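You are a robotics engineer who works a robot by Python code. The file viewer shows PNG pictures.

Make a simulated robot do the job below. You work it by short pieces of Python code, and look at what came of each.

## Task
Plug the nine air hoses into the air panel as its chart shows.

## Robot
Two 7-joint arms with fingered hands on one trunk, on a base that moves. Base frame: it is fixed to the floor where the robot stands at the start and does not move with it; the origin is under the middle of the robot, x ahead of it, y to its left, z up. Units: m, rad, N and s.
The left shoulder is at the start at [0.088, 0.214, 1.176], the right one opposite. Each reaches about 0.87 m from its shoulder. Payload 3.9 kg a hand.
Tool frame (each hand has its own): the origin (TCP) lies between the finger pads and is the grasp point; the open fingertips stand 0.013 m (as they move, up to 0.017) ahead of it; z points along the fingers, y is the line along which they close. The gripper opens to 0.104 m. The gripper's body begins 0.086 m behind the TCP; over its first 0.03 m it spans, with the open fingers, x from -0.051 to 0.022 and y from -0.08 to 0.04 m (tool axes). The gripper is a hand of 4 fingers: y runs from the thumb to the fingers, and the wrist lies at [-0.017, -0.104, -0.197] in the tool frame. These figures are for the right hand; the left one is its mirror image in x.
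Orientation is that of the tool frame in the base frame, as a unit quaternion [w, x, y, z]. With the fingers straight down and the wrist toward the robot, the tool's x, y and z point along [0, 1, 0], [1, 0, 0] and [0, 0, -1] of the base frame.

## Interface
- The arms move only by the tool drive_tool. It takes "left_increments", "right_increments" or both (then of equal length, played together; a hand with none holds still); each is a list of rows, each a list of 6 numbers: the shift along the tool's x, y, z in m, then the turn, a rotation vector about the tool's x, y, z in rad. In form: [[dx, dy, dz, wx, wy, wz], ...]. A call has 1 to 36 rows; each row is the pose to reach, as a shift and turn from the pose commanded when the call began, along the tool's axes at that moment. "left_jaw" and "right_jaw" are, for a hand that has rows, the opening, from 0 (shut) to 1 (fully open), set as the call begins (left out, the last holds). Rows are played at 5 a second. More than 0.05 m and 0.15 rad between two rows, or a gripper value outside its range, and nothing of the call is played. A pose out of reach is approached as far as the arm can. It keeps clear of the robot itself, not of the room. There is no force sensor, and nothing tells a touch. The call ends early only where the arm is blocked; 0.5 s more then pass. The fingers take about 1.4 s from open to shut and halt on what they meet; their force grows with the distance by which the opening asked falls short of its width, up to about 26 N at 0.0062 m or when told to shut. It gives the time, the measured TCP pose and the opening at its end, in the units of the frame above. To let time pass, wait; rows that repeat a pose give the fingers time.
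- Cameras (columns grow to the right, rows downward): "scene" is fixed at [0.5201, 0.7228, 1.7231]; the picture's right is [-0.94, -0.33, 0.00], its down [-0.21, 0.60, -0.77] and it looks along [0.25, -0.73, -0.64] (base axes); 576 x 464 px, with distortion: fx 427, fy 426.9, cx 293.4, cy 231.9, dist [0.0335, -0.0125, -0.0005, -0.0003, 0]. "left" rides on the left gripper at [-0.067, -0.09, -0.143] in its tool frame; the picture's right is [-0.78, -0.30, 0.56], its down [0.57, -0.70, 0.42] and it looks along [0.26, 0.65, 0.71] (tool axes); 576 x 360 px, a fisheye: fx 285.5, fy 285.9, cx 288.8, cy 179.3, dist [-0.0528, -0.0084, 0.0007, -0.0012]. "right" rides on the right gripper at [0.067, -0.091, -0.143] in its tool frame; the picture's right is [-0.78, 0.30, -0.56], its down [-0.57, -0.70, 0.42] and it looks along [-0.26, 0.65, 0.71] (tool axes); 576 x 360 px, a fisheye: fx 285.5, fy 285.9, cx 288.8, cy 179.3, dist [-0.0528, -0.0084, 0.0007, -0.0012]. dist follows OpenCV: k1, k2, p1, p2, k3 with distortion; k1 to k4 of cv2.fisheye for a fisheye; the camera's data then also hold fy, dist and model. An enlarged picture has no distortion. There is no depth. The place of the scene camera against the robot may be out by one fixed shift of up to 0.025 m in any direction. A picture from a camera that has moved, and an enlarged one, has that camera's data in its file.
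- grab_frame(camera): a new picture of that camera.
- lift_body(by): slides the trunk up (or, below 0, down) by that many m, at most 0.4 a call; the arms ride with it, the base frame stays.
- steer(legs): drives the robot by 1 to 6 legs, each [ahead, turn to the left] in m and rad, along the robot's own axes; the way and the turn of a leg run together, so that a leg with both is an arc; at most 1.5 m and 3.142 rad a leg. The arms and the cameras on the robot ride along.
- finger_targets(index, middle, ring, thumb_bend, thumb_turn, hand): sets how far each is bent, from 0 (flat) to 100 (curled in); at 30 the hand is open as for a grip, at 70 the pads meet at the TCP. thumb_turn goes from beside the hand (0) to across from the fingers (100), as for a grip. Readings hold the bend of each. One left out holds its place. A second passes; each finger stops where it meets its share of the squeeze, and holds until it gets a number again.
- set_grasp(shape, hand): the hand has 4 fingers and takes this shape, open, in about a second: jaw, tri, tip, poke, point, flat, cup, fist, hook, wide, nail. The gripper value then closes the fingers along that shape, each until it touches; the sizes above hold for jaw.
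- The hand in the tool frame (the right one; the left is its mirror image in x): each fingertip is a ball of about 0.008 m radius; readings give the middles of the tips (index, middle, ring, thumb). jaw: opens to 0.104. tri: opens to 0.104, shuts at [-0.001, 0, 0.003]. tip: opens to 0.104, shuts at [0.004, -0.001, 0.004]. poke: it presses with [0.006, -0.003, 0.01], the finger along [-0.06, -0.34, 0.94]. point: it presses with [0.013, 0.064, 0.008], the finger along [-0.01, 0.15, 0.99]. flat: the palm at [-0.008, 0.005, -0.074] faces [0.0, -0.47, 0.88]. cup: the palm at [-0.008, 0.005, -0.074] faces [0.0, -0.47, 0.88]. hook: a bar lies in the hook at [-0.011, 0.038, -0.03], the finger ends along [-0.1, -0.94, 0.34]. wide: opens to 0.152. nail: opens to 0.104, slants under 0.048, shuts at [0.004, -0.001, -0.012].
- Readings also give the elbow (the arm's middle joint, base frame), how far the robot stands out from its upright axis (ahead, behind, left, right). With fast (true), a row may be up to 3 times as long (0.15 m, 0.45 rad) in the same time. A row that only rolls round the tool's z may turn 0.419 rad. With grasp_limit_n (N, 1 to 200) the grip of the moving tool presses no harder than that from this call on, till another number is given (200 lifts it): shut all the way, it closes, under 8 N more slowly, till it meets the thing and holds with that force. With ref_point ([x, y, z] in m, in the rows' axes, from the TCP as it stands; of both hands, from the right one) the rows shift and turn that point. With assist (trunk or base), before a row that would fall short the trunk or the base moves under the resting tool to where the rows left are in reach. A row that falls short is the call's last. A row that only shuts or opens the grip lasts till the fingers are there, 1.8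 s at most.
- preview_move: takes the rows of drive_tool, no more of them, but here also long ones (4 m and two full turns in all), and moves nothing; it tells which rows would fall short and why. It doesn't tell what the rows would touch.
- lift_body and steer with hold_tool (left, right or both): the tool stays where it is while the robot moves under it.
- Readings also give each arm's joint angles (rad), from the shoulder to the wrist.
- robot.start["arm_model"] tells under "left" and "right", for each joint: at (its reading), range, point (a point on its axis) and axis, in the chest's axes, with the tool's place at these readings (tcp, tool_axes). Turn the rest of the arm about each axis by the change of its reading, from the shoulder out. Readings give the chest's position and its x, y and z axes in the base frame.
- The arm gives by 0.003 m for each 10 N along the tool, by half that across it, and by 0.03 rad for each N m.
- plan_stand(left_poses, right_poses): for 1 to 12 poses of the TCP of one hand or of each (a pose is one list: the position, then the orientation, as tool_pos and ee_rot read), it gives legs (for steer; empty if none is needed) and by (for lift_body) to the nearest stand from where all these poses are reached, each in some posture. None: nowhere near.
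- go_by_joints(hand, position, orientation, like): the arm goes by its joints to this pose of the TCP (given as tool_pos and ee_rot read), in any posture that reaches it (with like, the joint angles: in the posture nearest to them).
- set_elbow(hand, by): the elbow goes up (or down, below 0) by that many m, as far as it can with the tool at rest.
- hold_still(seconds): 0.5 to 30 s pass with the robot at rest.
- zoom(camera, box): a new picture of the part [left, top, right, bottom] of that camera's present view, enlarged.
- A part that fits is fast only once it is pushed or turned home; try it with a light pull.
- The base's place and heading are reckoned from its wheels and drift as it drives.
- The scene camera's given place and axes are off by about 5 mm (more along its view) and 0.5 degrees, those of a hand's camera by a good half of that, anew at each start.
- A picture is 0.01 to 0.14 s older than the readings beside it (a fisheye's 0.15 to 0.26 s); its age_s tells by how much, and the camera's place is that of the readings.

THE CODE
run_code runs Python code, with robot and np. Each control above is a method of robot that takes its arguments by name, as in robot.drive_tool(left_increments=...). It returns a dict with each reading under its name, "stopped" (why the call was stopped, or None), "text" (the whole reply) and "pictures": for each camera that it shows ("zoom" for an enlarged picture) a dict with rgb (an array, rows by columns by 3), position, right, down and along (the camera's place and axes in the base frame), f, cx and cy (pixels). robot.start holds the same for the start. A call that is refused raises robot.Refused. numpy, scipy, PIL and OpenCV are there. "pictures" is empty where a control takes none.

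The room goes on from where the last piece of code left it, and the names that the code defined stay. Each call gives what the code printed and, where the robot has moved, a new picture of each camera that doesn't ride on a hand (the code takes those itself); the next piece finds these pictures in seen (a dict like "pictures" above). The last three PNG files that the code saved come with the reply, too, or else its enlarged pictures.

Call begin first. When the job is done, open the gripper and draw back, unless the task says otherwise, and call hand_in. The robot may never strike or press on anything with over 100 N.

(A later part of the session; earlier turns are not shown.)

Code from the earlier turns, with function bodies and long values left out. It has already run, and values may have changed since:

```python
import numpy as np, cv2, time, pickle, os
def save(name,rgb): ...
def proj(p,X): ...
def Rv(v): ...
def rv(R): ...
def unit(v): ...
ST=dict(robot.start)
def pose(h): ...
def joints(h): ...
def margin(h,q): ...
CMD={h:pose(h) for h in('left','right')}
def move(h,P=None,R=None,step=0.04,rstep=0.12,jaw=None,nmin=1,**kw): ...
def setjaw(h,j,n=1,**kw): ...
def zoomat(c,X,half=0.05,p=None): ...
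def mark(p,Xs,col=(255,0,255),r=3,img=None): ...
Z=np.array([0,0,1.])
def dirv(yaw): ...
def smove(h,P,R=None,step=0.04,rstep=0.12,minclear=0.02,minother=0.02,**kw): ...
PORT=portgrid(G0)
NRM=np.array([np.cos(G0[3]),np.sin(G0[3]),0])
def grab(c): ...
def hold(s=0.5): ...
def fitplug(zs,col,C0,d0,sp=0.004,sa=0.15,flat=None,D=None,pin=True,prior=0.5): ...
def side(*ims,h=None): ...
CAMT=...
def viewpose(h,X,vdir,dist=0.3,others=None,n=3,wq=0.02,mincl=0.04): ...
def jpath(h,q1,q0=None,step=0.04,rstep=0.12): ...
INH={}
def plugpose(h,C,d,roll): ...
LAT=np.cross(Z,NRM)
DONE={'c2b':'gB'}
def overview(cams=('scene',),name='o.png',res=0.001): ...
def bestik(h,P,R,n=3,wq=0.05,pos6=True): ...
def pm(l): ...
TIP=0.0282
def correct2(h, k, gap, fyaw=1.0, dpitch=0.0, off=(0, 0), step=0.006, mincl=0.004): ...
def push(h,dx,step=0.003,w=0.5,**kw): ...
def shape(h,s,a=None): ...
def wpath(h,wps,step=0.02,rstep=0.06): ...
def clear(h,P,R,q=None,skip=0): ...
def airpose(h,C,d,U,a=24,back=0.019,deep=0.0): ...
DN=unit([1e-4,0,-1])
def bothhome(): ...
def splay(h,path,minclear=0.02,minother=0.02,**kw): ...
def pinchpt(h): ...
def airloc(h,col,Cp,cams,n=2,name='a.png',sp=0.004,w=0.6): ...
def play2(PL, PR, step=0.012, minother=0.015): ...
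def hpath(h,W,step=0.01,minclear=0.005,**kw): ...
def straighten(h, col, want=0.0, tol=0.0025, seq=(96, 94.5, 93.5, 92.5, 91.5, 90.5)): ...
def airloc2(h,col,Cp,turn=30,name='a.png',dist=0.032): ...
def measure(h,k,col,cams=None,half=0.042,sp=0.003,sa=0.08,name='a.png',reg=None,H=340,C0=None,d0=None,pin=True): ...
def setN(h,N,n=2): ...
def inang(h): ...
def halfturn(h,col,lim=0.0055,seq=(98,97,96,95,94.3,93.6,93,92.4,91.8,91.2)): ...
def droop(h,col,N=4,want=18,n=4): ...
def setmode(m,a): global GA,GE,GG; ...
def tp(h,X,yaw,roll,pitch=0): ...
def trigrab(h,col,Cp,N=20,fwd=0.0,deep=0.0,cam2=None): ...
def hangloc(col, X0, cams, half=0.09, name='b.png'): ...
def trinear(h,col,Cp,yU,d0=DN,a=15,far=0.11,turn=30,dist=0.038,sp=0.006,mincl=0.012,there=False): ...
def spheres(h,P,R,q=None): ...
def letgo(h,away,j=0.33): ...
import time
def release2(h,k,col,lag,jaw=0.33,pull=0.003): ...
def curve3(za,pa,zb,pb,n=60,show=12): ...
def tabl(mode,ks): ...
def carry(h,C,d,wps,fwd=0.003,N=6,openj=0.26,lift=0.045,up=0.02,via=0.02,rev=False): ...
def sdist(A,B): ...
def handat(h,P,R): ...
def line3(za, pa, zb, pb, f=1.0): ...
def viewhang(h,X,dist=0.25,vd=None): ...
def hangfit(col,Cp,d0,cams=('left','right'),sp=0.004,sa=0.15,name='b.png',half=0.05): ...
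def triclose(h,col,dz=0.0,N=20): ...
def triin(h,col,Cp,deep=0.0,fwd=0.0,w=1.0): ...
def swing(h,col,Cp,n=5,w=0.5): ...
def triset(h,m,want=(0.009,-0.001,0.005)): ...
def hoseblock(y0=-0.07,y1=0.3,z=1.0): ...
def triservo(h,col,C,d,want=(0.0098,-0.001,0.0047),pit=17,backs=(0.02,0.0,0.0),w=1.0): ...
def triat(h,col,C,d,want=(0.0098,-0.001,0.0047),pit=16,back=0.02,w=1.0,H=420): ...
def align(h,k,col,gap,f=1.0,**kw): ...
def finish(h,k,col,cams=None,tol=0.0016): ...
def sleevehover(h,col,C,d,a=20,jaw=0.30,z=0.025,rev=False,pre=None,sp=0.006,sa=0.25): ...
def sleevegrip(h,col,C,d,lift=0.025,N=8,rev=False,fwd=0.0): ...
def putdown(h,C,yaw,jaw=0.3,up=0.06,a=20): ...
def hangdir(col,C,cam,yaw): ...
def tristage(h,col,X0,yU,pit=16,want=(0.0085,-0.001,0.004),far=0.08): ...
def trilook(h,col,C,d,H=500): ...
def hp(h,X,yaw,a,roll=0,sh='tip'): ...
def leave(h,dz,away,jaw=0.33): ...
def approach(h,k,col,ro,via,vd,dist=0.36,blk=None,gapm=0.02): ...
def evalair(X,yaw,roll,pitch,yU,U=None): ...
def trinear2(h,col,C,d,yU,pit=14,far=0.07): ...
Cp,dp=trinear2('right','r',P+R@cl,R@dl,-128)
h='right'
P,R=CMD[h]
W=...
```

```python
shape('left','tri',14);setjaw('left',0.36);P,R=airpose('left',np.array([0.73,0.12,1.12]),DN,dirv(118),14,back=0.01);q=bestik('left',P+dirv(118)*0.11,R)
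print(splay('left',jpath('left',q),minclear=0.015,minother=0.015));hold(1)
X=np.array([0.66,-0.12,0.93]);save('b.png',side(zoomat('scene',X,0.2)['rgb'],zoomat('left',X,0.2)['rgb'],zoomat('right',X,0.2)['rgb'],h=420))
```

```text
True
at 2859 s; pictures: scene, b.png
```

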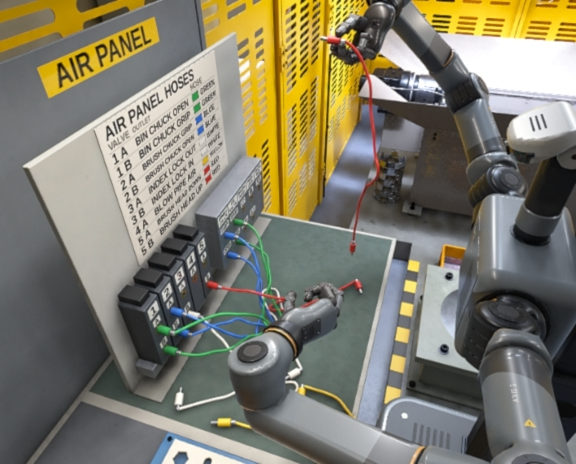

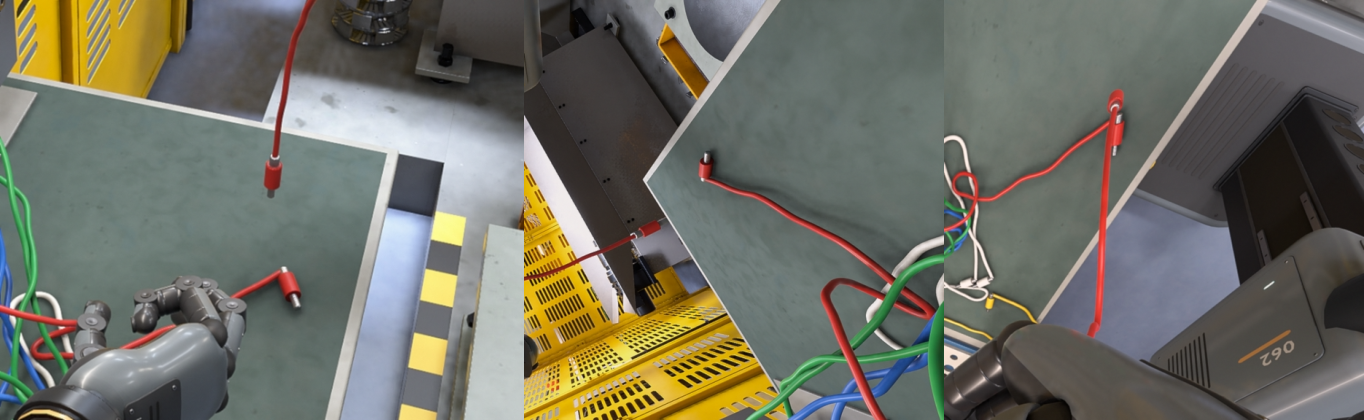

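```python
code='''
def glide(h,P1,R1=None,n=36,**kw):
    P0,R0=CMD[h];R1=R0 if R1 is None else R1;w=rv(R0.T@R1);t=np.arange(1,n+1)/n;s=t-np.sin(2*np.pi*t)/(2*np.pi)
    return splay(h,[(P0+(P1-P0)*x,R0@Rv(w*x)) for x in s],**kw)
'''
open('/workdir/lib49.py','a').write(code);exec(code)
C0=hangloc('r',np.array([0.645,-0.10,0.975]),['left','scene'],half=0.06)
P,R=CMD['right'];print(glide('right',P+np.array([0.73,0.09,1.115])-C0,minclear=0.03));hold(4)
Cp=hangloc('r',np.array([0.73,0.09,1.115]),['left','right'],half=0.05);print(np.array(ST['right_fingertips'])[[0,1,3]]*1e3)
```

```text
hang [ 0.6594 -0.1468  0.9528] [0.0012 0.0012]
NOT MOVED right hand would fall short: row 21, 22, 23, 24, 25, 26, 27, 28, 29, 30 (row 21: the arm is stretched; short by 0.005 m and 0.0 rad; the last pose is in reach with the trunk moved by 0.1 m; with assist the robot looks for a place from which the rows are in reach)
right fingertips at the last pose, as now bent (base frame): [[0.812, 0.096, 1.631], [0.794, 0.102, 1.637], [0.752, 0.045, 1.638], [0.803, 0.094, 1.657]] {'err': np.float64(0.034), 'marg': 0.03, 'clear': (0.235, (3, 2)), 'other': 0.386, 'jump': 0.69, 'q': array([ 2.55,  0.46, -2.54,  0.19,  0.6 ,  1.57, -0.58])}
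False
hang [ 0.7935 -0.0142  1.1649] [0.0201 0.0201]
[[  8.2  11.7   3.5]
 [-10.9   6.    3.6]
 [  0.9 -14.    1.7]]
at 2863 s; pictures: scene, b.png
```

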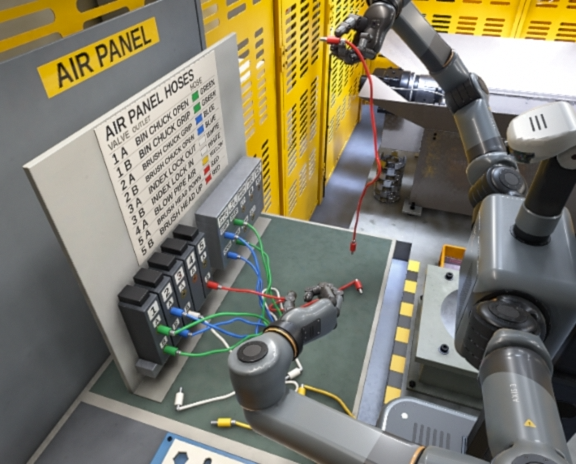

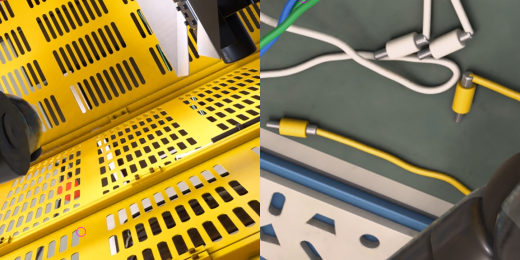

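```python
P,R=CMD['right'];X0=np.array([0.70,0.02,1.085]);Rn=Rv(NRM*np.radians(8))@R
print(glide('right',P+X0-C0,Rn,minclear=0.03));hold(4)
Cp=hangloc('r',X0,['left','right'],half=0.06);print(np.array(ST['right_fingertips'])[[0,1,3]]*1e3)
```

```text
True
hang [0.6561 0.1528 1.1061] [0.0417 0.0417]
[[  8.2  11.7   3.5]
 [-10.9   6.    3.6]
 [  0.3 -13.3   1.8]]
at 2874 s; pictures: scene, b.png
```

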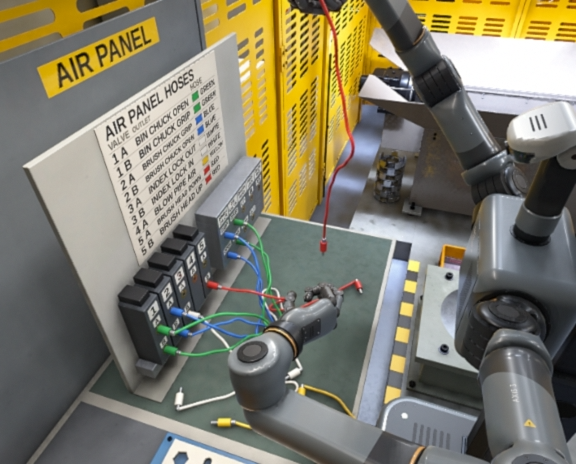

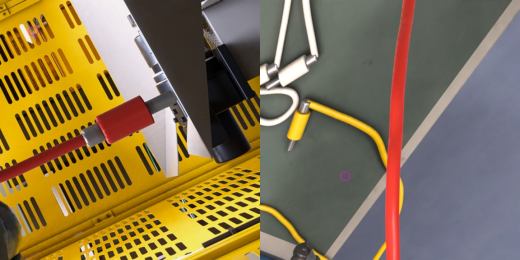

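```python
Cp=hangloc('r',X0,['left','scene'],half=0.05);Cp,dp=hangfit('r',Cp,DN,cams=('left','scene'),sp=0.004,sa=0.15)
g=grab('right');print(proj(g,Cp));save('a.png',mark(g,Cp,r=8))
```

```text
hang [0.7002 0.0192 1.0797] [0.0014 0.0014]
 hangfit [0.7016 0.0162 1.0819] [ 0.   -0.08 -1.  ] 31
[423.3513 -25.6726]
at 2874 s; pictures: b.png, a.png
```

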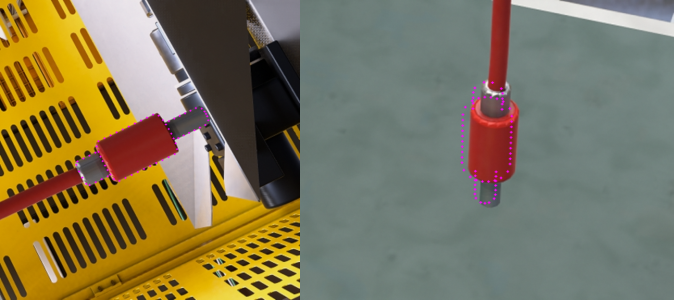

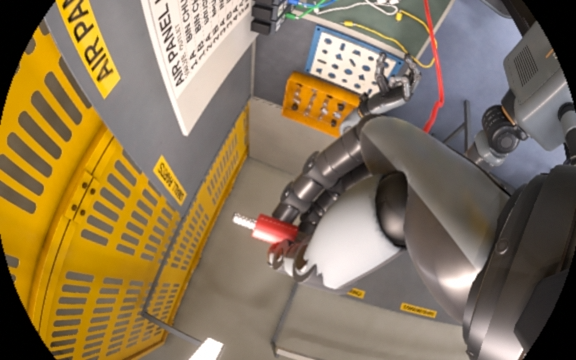

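```python
P,R=CMD['right'];g=grab('right');res=[]
for ro in (-8,-14,-20):
  for yw in (-15,0,15):
    for pt in (-15,0,15):
      Rn=Rv(Z*np.radians(yw))@Rv(LAT*np.radians(pt))@Rv(NRM*np.radians(ro))@R;o=handat('right',P,Rn)
      if o is None: continue
      Rc=Rn@CAMT['right'][1];g2=dict(g);g2.update(position=P+Rn@CAMT['right'][0],right=Rc[:,0],down=Rc[:,1],along=Rc[:,2]);uv=proj(g2,Cp)
      if uv[1]>20: print(ro,yw,pt,round(o[1],2),uv.round())
```

```text
-8 -15 -15 0.66 [470.  30.]
-8 0 -15 0.67 [467.  38.]
-8 15 -15 0.48 [463.  44.]
-14 -15 -15 0.58 [459.  48.]
-14 0 -15 0.56 [457.  55.]
-14 0 0 0.16 [401.  20.]
-14 15 -15 0.3 [453.  62.]
-20 -15 -15 0.5 [449.  66.]
-20 -15 0 0.09 [393.  33.]
-20 0 -15 0.45 [447.  73.]
at 2874 s; pictures: none, as the robot has not moved
```

```python
Rn=Rv(LAT*np.radians(-15))@Rv(NRM*np.radians(-14))@R;print(glide('right',P+np.array([0,0,0.008]),Rn,n=30,minclear=0.03));hold(4)
Cp=hangloc('r',Cp+np.array([0.015,0,0]),['left','scene'],half=0.05);Cp,dp=hangfit('r',Cp,DN,cams=('left','scene'),sp=0.004,sa=0.1)
dp=unit(dp+DN);Cp,d_=trinear2('left','r',Cp,dp,115)
```

```text
True
hang [0.7083 0.0141 1.0797] [0.0014 0.0014]
 hangfit [0.7097 0.0114 1.0784] [ 0.   -0.07 -1.  ] 29
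 both [0.7116 0.0082 1.0781] [-0.04  0.04 -1.  ] 36
  one [0.7105 0.0084 1.0781] [-0.01  0.02 -1.  ] 54
  one [0.7119 0.008  1.077 ] [ 0.01 -0.   -1.  ] 47
at 2891 s; pictures: scene, b.png
```

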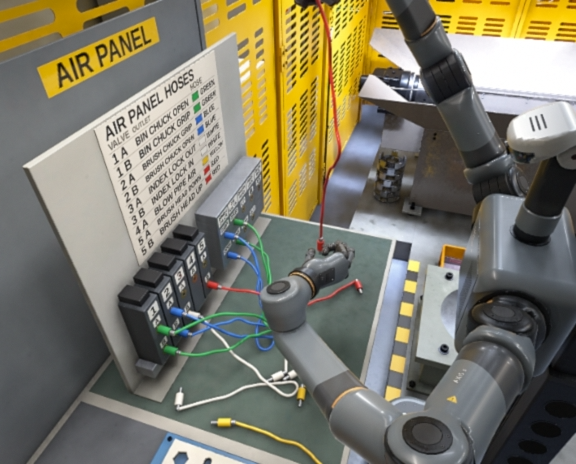

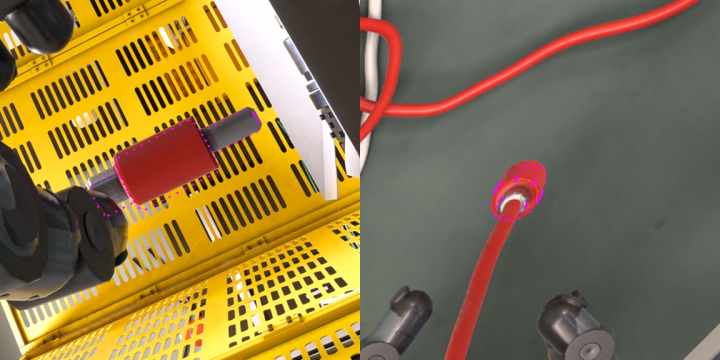

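```python
h='left';dp=DN;Cp=np.array([0.711,0.0083,1.078]);triat(h,'r',Cp,dp,want=(0.006,-0.001,0.005),pit=14);setjaw(h,0.25);hold(1.5);trilook(h,'r',Cp,dp,576)
```

```text
in hand [-8.  -4.6  7.6] [-0.97  0.01  0.24] 56
  in hand [-9.9 -5.8  7.7] [-0.96 -0.    0.26] 44
  in hand [-10.   -4.4  10.1] [-0.97 -0.    0.23] 51 ray [0.31 0.49 0.82]
  in hand [-11.1  -7.3   8.7] [-0.96 -0.01  0.29] 42 ray [-1.   -0.02 -0.01]
at 2898 s; pictures: scene, a.png
```

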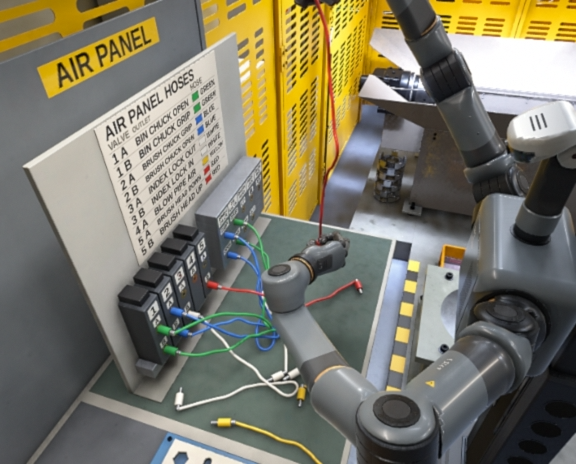

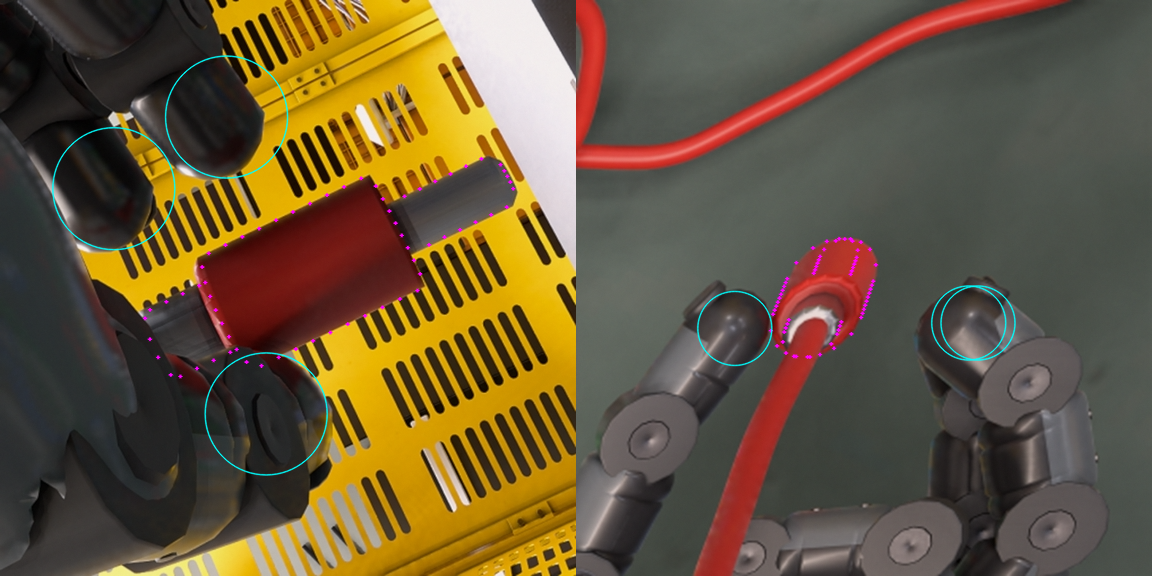

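```python
P,R=CMD[h];move(h,P+R@np.array([-0.0045,-0.0045,0.006]),R,nmin=3);hold(2);Cp=pose(h)[0]+pose(h)[1]@np.array([-0.006,-0.001,0.004]);trilook(h,'r',Cp,dp,576);print(np.array(ST['right_fingertips'])[[0,1,3]]*1e3, (pose(h)[0]-CMD[h][0])*1e3)
```

```text
in hand [-3.1  0.4  4.5] [-0.97 -0.02  0.26] 46 ray [0.32 0.49 0.81]
  in hand [-8.9 -0.7  8.4] [-0.95 -0.01  0.3 ] 49 ray [-1.   -0.02 -0.  ]
[[  7.3  12.9   3.7]
 [-10.5   5.4   2.7]
 [  0.5 -13.    1.4]] [-1.7353  0.3273  0.8861]
at 2904 s; pictures: scene, a.png
```

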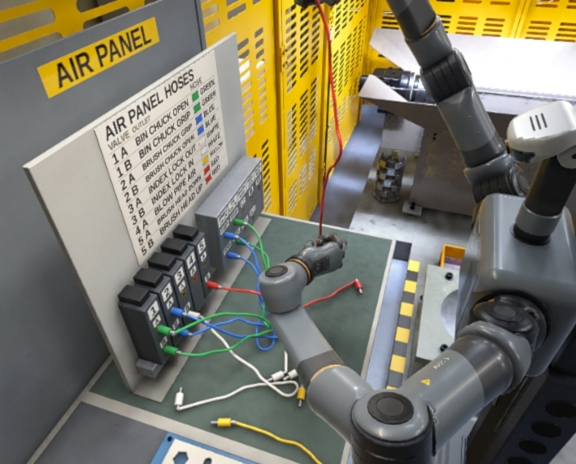

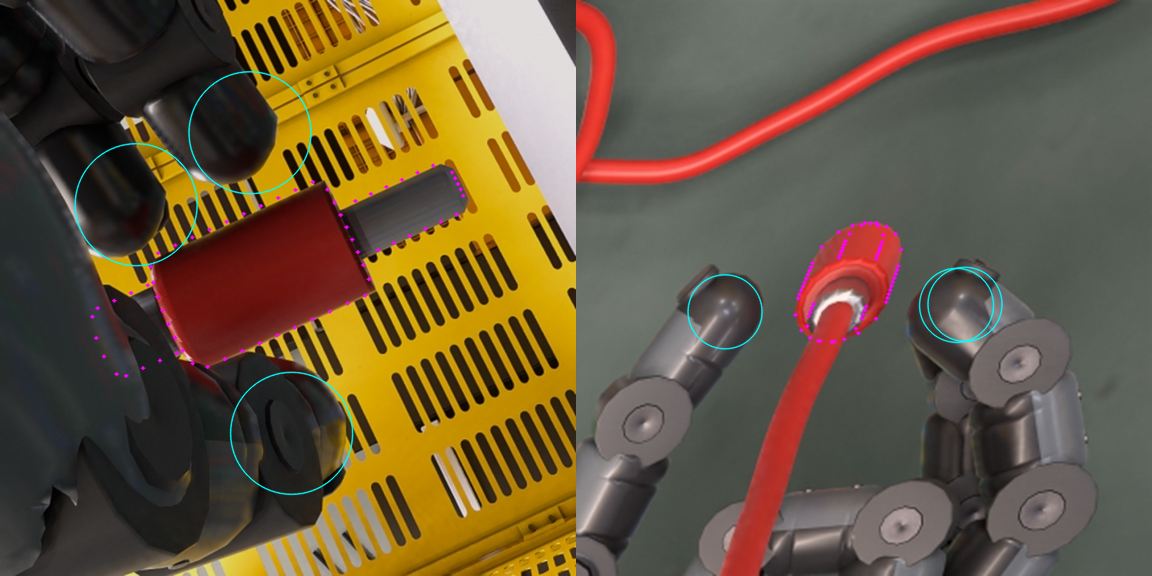

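```python
code='''
def swing2(h,col,C,d,n=4,w=0.5):
    o='left' if h=='right' else 'right';Pm,Rm=pose(h);out=[]
    for i in range(n):
        r=[]
        for c in (h,o):
            z=zoomat(c,C,0.035);C_,d_,s=fitplug([z],col,C,d,0.003,0.02 if c==h else 0.06);r+=list(Rm.T@(C_-Pm)*1e3)+[s]
        out.append(r);print('  ',np.round(r,1));hold(w)
    return np.array(out)
'''
open('/workdir/lib49.py','a').write(code);exec(code)
hold(10);o=swing2(h,'r',Cp,dp,5);print(o.mean(0).round(1),o.std(0).round(1));trilook(h,'r',Cp,dp,500)
```

```text
[-3.   0.5  4.7 46.6 -8.7 -0.7  8.4 48.7]
   [-3.1  0.4  4.6 46.7 -9.  -0.7  8.4 49. ]
   [-3.1  0.2  4.1 47.6 -8.9 -0.7  8.4 48.9]
   [-3.   0.4  4.5 47.3 -9.1 -0.8  8.4 48.7]
   [-3.1  0.4  4.5 47.2 -9.  -0.7  8.4 48.9]
[-3.1  0.4  4.5 47.1 -8.9 -0.7  8.4 48.8] [0.  0.1 0.2 0.4 0.1 0.  0.  0.1]
  in hand [-2.9  0.7  5.2] [-0.96 -0.01  0.27] 46 ray [0.32 0.49 0.81]
  in hand [-9.1 -0.7  8.4] [-0.95 -0.01  0.3 ] 49 ray [-1.   -0.02 -0.  ]
at 2917 s; pictures: scene, a.png
```

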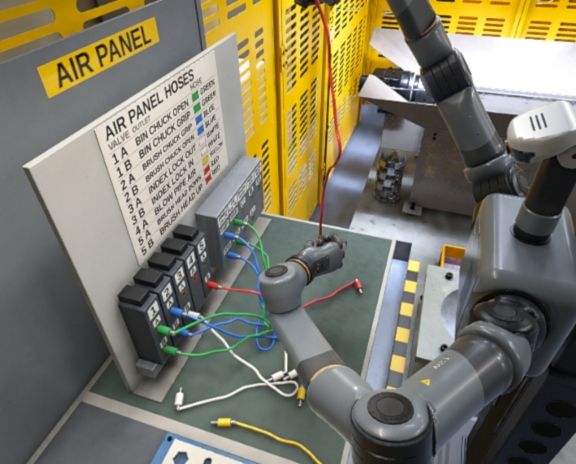

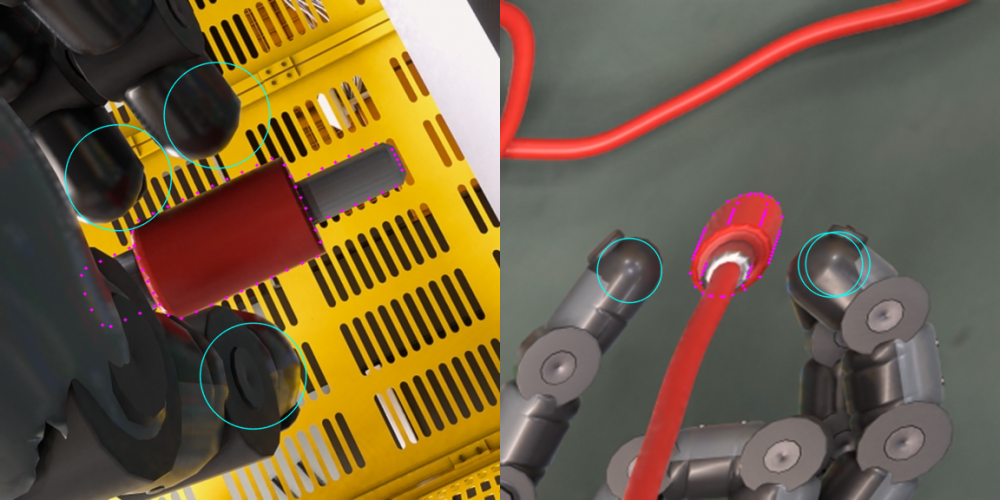

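```python
P,R=CMD[h];p0=pose(h)[0];move(h,P+R@np.array([0.0035,0.002,0.0065]),R,nmin=3);hold(2);print(R.T@(pose(h)[0]-p0)*1e3);trilook(h,'r',Cp,dp,576)
```

```text
[5.1152 2.8529 7.7023]
  in hand [-7.4 -2.2 -0.7] [-0.96 -0.01  0.26] 53 ray [0.31 0.51 0.81]
  in hand [-14.1  -3.5   0.6] [-0.95 -0.01  0.3 ] 45 ray [-1.   -0.02 -0.  ]
at 2920 s; pictures: scene, a.png
```

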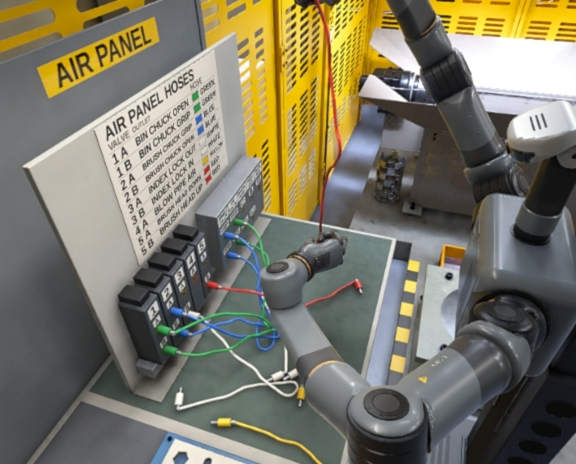

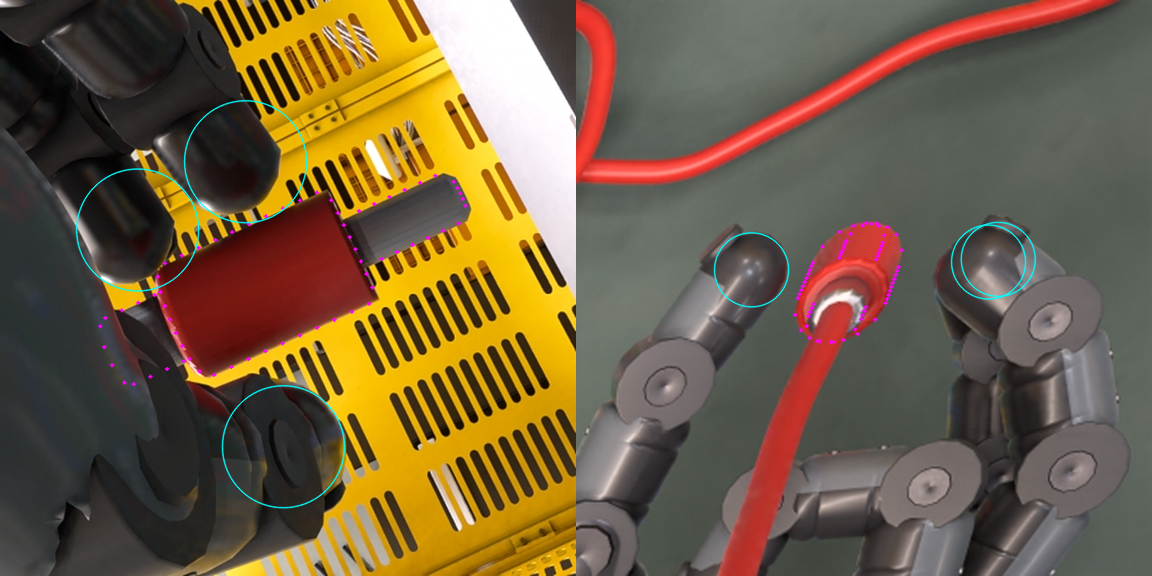

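```python
P,R=CMD[h];move(h,P+R@np.array([-0.0005,-0.001,-0.0013]),R,nmin=2);hold(1.0);z0=zoomat('right',Cp,0.035)
triclose(h,'r',0.0,N=20);hold(1.5);print(np.array(ST[h+'_fingertips'])[[0,1,3]]*1e3);save('a.png',side(z0['rgb'],*[zoomat(c,Cp,0.035)['rgb'] for c in ('right','left')],h=400))
```

```text
w 0.0071 [[-8.3, 11.6, 4.6], [11.3, 9.1, 2.5], [1.0, -15.5, 3.1]]
inhand [-5.2 -1.4 -1.2] [-0.95 -0.13  0.29] score 44 tips [ -8.3  11.6   4.6   1.  -15.5   3.1]
[[ -8.3  11.6   4.6]
 [ 11.3   9.1   2.5]
 [  1.1 -13.5   2.4]]
at 2925 s; pictures: scene, g.png, a.png
```

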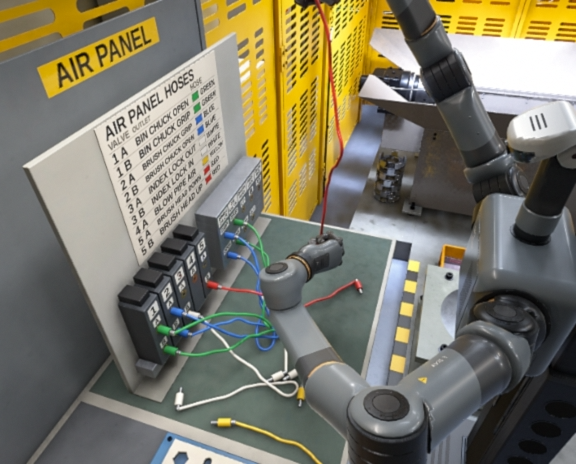

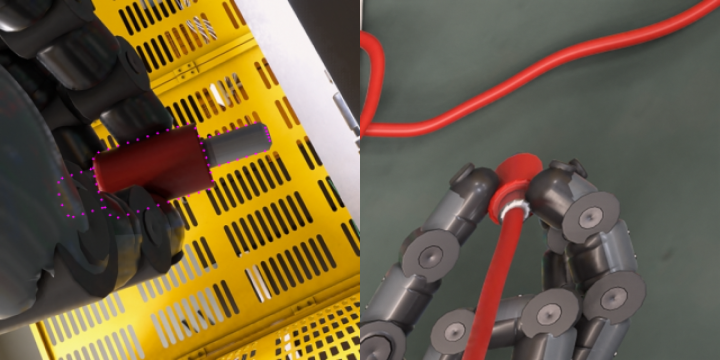

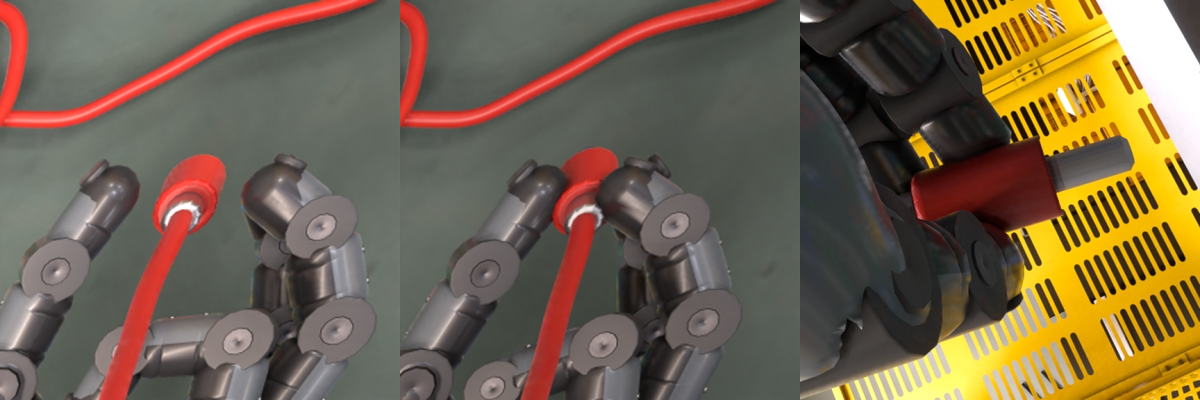

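```python
INH['left']=(np.array([-0.0055,-0.0005,0.004]),unit([-0.91,-0.05,0.41]));INH['right']=(np.array([0.006,0.0,0.004]),unit([0.91,0.0,0.41]))
h='right';k='c3b';setmode('tri',15)
for ro in (20,30,40):
    P,R=plugpose(h,PORT[k]-NRM*0.0125,NRM,ro);q=bestik(h,P,R);print(ro,round(margin(h,q),2),clear(h,P,R,q,2))
P,R=plugpose(h,PORT[k]-NRM*0.03,NRM,28);oth=np.vstack([handat(h,P,R)[0],hoseblock(z=1.02)])
Po,Ro,qo=viewpose('left',PORT[k]-NRM*0.01,[-0.62,0.62,0.48],0.36,others=oth,udir=unit([0.8,-0.3,-0.4]),n=4);print('plug',Po+Ro@INH['left'][0],(Ro@INH['left'][1]).round(2),'z',Ro[:,2].round(2))
print(splay('right',wpath('right',[plugpose('right',np.array([0.80,-0.09,1.44]),dirv(0),92)],0.015,0.08),minclear=0.03))
```

```text
20 0.67 (0.010978055808865583, (2, 2))
30 0.79 (0.010978055808865583, (2, 2))
40 0.83 (0.010978055808865583, (2, 2))
view left cost 0.013 dir [-0.58  0.66  0.48] dist 0.36 q [ 0.87  1.11 -0.84  2.09 -1.12  0.61 -0.33] P [ 0.718 -0.069  1.094]
plug [ 0.7241 -0.0716  1.0939] [ 0.98 -0.15 -0.15] z [ 0.32 -0.92  0.23]
True
at 2928 s; pictures: scene
```

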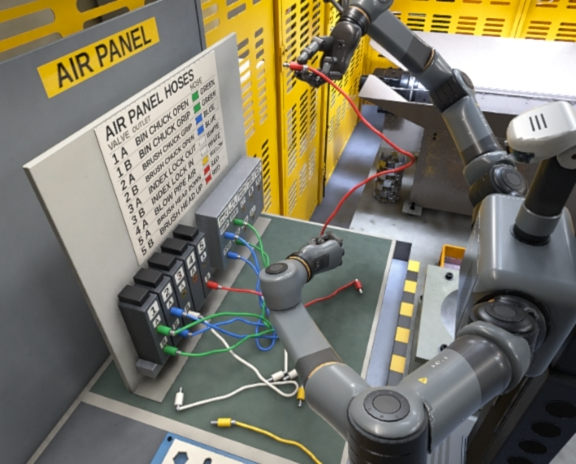

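```python
print(splay('left',wpath('left',[(Po+np.array([0.03,0.14,0.02]),Ro)],0.015,0.07),minclear=0.03))
W=[plugpose(h,np.array([0.84,-0.15,1.22]),NRM,60),plugpose(h,np.array([0.87,-0.15,1.05]),NRM,32),plugpose(h,PORT[k]-NRM*(0.045+TIP)+Z*0.015,NRM,30),plugpose(h,PORT[k]-NRM*(0.02+TIP),NRM,30)]
print(splay(h,wpath(h,W,0.012,0.07),minclear=0.01));hold()
print(smove('left',Po,Ro,step=0.015,minclear=0.015,minother=0.012));hold()
print([(np.array(ST[x+'_fingertips'])[[0,1,3],1]*1e3).round(1) for x in ('left','right')])
measure(h,k,'r',sp=0.004,sa=0.12,H=420)
```

```text
True
True
True
[array([ 11.6,   7.7, -13.7]), array([ 12.4,   4.8, -13.3])]
 reg right [-0.2 -0.5 -0.1] q 0.53; reg left [-1.   0.  -1.3] q 0.31;
 tip gap 16.0 left 4.9 up -0.9 | yaw 11.7 pitch -4.3 | score 33 | inhand [7.8 1.2 5.3] [ 0.82 -0.13  0.56]
at 2948 s; pictures: scene, a.png
```

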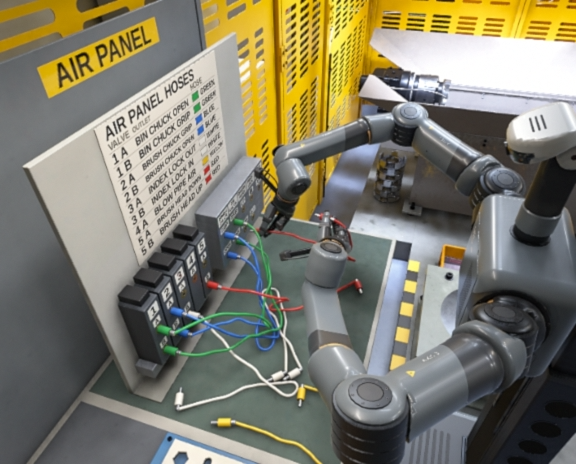

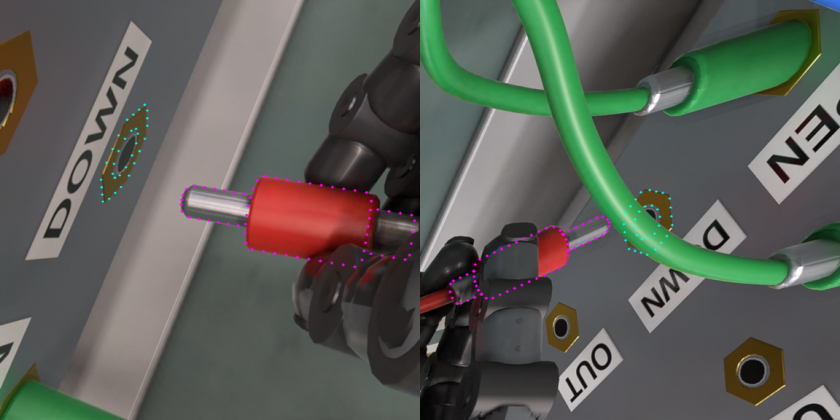

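```python
correct2(h,k,0.012,fyaw=0.9,dpitch=-3.5)
Po,Ro,qo=viewpose('left',PORT[k]-NRM*0.01,[-0.62,0.52,0.60],0.36,others=np.vstack([spheres(h,*CMD[h],joints(h)),hoseblock(z=1.02)]),udir=unit([0.8,-0.3,-0.4]),n=2)
print(smove('left',Po,Ro,step=0.012,minclear=0.015,minother=0.012));hold()
measure(h,k,'r',sp=0.003,sa=0.08,H=420)
```

```text
clear 0.037 (2, 0) home 0.009 (2, 0)
view left cost 0.015 dir [-0.57  0.54  0.62] dist 0.36 q [ 1.93  1.25 -1.88  2.12 -0.57  0.46 -0.76] P [ 0.706 -0.081  1.077]
True
 reg right [-0.3 -0.3 -0.1] q 0.59; reg left [ 0.3  1.8 -1.2] q 0.52;
 tip gap 11.9 left 0.4 up -0.0 | yaw 1.3 pitch -1.6 | score 29 | inhand [9.8 1.3 4.8] [ 0.82 -0.13  0.56]
at 2952 s; pictures: scene, a.png
```

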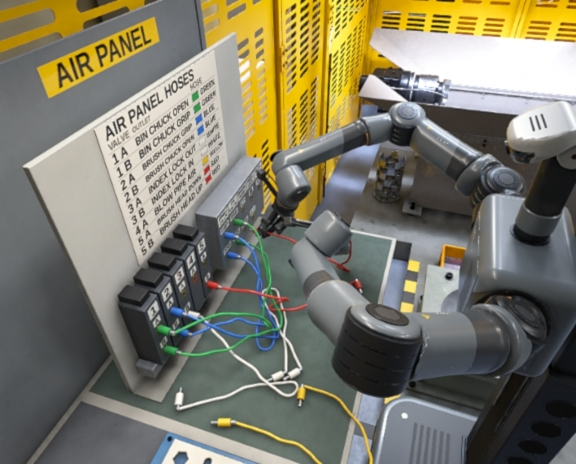

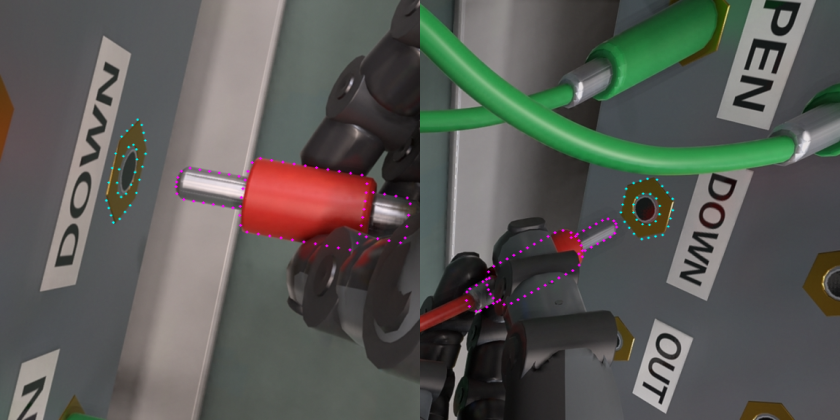

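```python
dep,lag=finish(h,k,'r')
```

```text
clear 0.028 (2, 0) home 0.009 (2, 0)
 reg right [-1.1 -0.2 -0.3] q 0.54; reg left [ 0.2  1.6 -1.2] q 0.43;
 tip gap 3.5 left -0.2 up -0.6 | yaw 1.4 pitch -1.0 | score 30 | inhand [9.7 2.1 3.6] [ 0.82 -0.14  0.55]
entered; lag 0.8 lat 0.7 up 1.9 [  8.2  12.4   3.3  -0.2 -13.3   1.7]
 depth 4.1 of 15.7 | left 0.2 up -4.4 | yaw -0.3 pitch -7.1 | score 18
push 0.005 lag 1.3 lat 0.9 up 1.2 [  8.2  12.4   3.3  -0.2 -13.3   1.7]
 depth 8.9 of 15.7 | left 0.1 up -5.3 | yaw -0.0 pitch -8.6 | score 18
push 0.005 lag 3.2 lat -0.7 up 1.2 [  8.2  12.4   3.3  -0.4 -12.9   1.8]
 depth 10.8 of 15.7 | left 0.3 up -2.3 | yaw 1.0 pitch -3.2 | score 17
push 0.005 lag 2.8 lat 1.3 up 0.4 [  8.2  12.4   3.3  -0.4 -12.9   1.8]
 depth 14.8 of 15.7 | left -0.1 up -1.6 | yaw 0.4 pitch -1.4 | score 16
push 0.003 lag 5.4 lat 1.3 up 0.2 [  8.2  12.4   3.3  -0.4 -12.9   1.8]
 depth 14.8 of 15.7 | left -0.1 up -3.2 | yaw 0.3 pitch -4.5 | score 15
push 0.003 lag 7.0 lat 1.1 up 0.4 [  8.5  14.1   4.4  -2.2 -10.5   1.2]
 depth 16.8 of 15.7 | left 0.0 up -1.1 | yaw 0.6 pitch -1.9 | score 15
at 2963 s; pictures: scene, b.png, a.png
```

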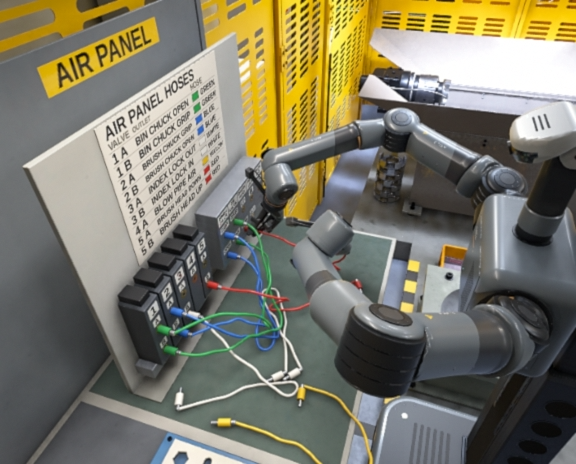

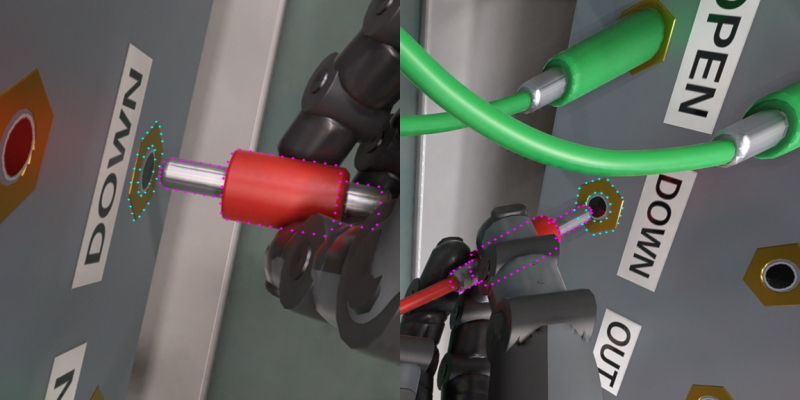

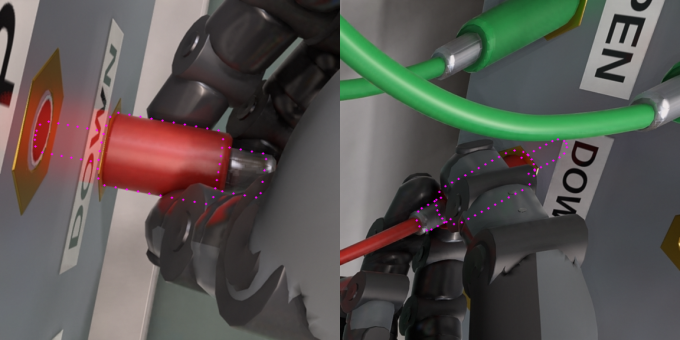

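```python
setmode('tri',15);release2(h,k,'r',lag,pull=0.002);DONE['c3b']='rB'
P,R=CMD['right'];print(smove('right',P+np.array([-0.02,-0.12,0.10]),R,minother=0.012))
h='left';k='5A'
print(approach(h,k,'r',25,[((0.76,0.03,1.13),70),((0.85,0.10,1.08),35)],[-0.45,-0.72,0.52],0.36))
```

```text
push -0.0089669268864598 lag -1.1 lat 2.4 up 0.5 [  8.5  14.1   4.4  -0.7 -10.9   1.5]
True
[ -8.3  11.6   4.6  10.7   7.1   3.5   0.1 -14.4   2.7]
view right cost 0.000 dir [-0.45 -0.72  0.52] dist 0.36 q [ 1.68  1.42 -1.47  1.96 -1.31  1.13 -0.41] P [ 0.783 -0.084  1.041]
 reg left [-2.5  1.5 -0.6] q 0.60; reg right [-0.4  1.4  1.5] q 0.50;
 tip gap 21.8 left -10.6 up 1.2 | yaw -15.4 pitch -2.1 | score 36 | inhand [-6.8 -2.2  4.9] [-0.81 -0.26  0.53]
True
at 2983 s; pictures: scene, s.png, a.png
```

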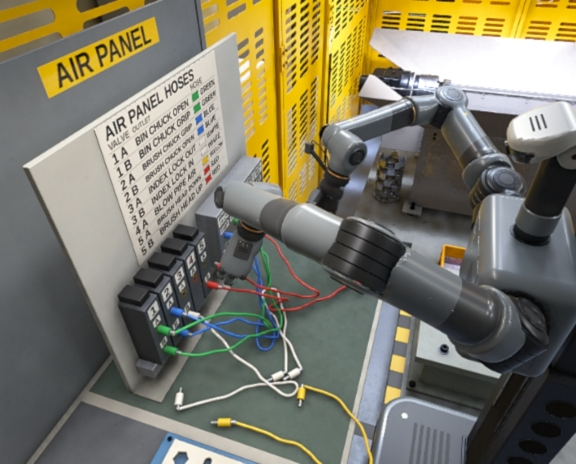

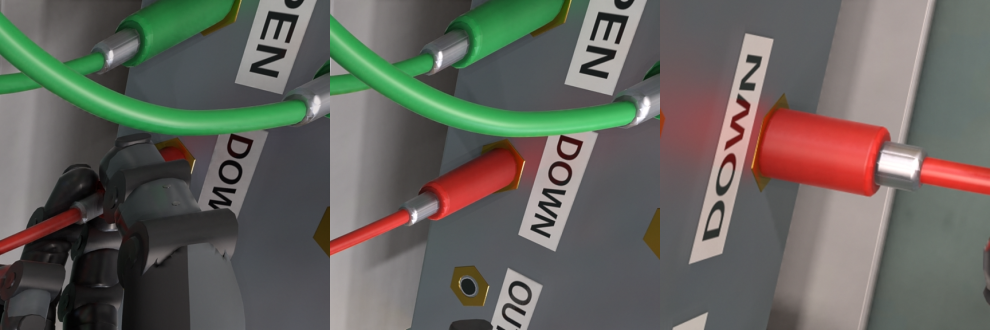

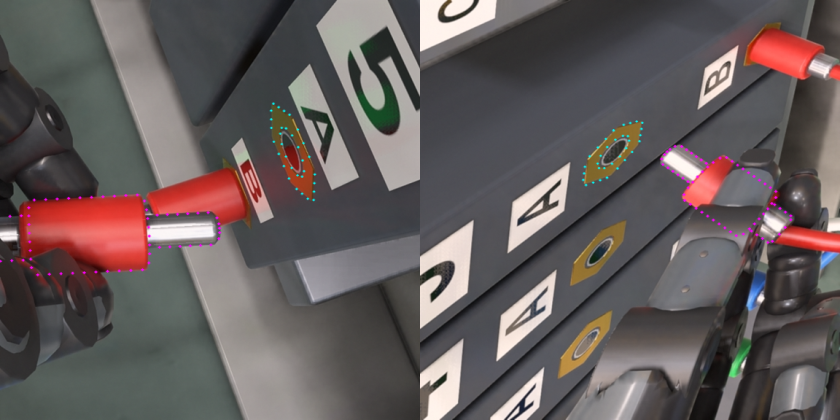

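```python
align(h,k,'r',0.009,f=0.9)
```

```text
clear 0.029 (2, 1) home 0.004 (2, 1)
 reg left [-1.4 -0.7 -0.4] q 0.56; reg right [-0.1  1.   1.3] q 0.51;
 tip gap 9.4 left 1.6 up -0.5 | yaw -1.7 pitch 0.0 | score 33 | inhand [-7.6 -1.6  4. ] [-0.81 -0.27  0.52]
at 2985 s; pictures: scene, a.png
```

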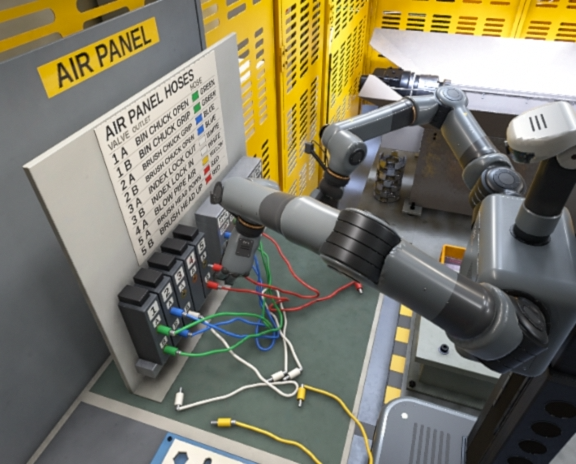

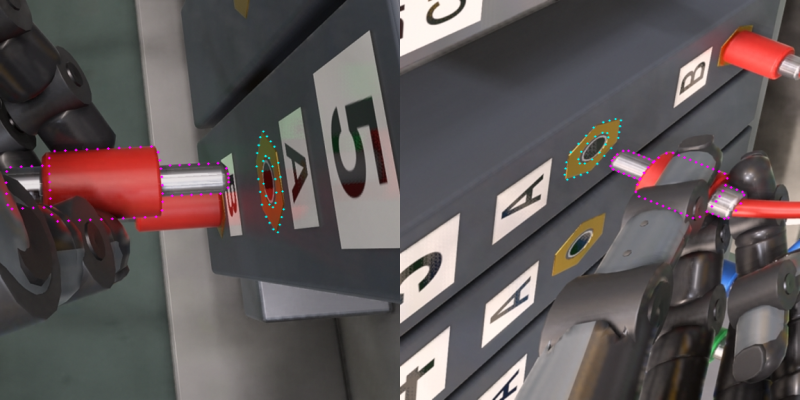

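```python
dep,lag=finish(h,k,'r')
```

```text
clear 0.023 (2, 1) home 0.004 (2, 1)
 reg left [-1.2 -1.2 -0.4] q 0.51; reg right [-0.3  1.2  1.4] q 0.41;
 tip gap 2.7 left -1.5 up 0.4 | yaw -2.9 pitch 0.6 | score 29 | inhand [-6.7 -1.4  3.5] [-0.81 -0.29  0.52]
entered; lag 1.9 lat -1.3 up 0.1 [ -8.3  11.6   4.6   0.9 -13.    3.4]
 depth 4.9 of 15.7 | left -0.5 up 0.6 | yaw -2.5 pitch 0.8 | score 16
push 0.005 lag 1.9 lat -1.3 up 1.0 [ -8.8  11.6   4.5   0.5 -13.    2. ]
 depth 9.6 of 15.7 | left -0.6 up 1.9 | yaw -2.1 pitch 1.7 | score 17
push 0.005 lag 5.7 lat -1.7 up 1.0 [ -8.8  11.6   4.5   0.5 -13.    2. ]
 depth 11.1 of 15.7 | left -0.1 up 1.4 | yaw -2.2 pitch 1.8 | score 17
push 0.005 lag 6.6 lat -2.2 up 0.8 [ -8.8  11.6   4.5   0.5 -13.    2. ]
 depth 17.8 of 15.7 | left -0.2 up -0.8 | yaw -1.9 pitch -2.0 | score 15
at 2993 s; pictures: scene, b.png, a.png
```

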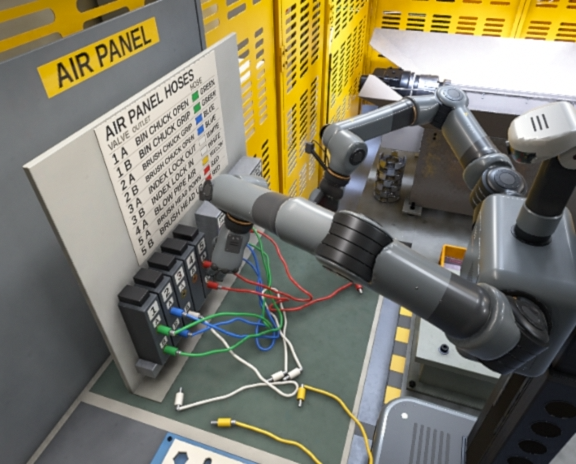

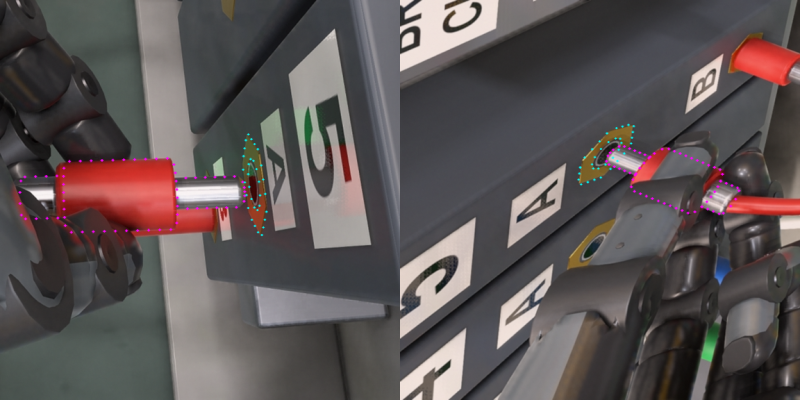

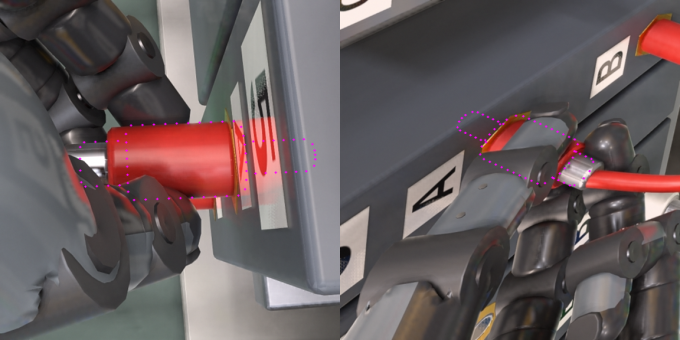

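```python
code='''
def park():
    for h in ('left','right'):
        P,R=CMD[h]
        if P[2]<1.13: smove(h,np.array([P[0]-0.02,P[1],1.14]),R,minother=0.012)
    r=bothhome();hold();overview();save('b.png',zoomat('scene',np.array([0.78,0.03,0.9]),0.3)['rgb']);print(time.strftime('%c',time.gmtime()))
'''
open('/workdir/lib49.py','a').write(code);exec(code)
lag=push(h,0.001);setmode('tri',15);release2(h,k,'r',lag);DONE['5A']='rB';park()
```

```text
push 0.001 lag 7.2 lat -2.6 up 0.5 [ -8.8  11.6   4.5  -0.1 -12.1   1.9]
push -0.010192543632058324 lag -3.2 lat -3.4 up 0.3 [ -8.8  11.6   4.5  -0.4 -12.4   2.6]
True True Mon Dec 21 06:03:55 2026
at 3014 s; pictures: scene, s.png, o.png, b.png
```

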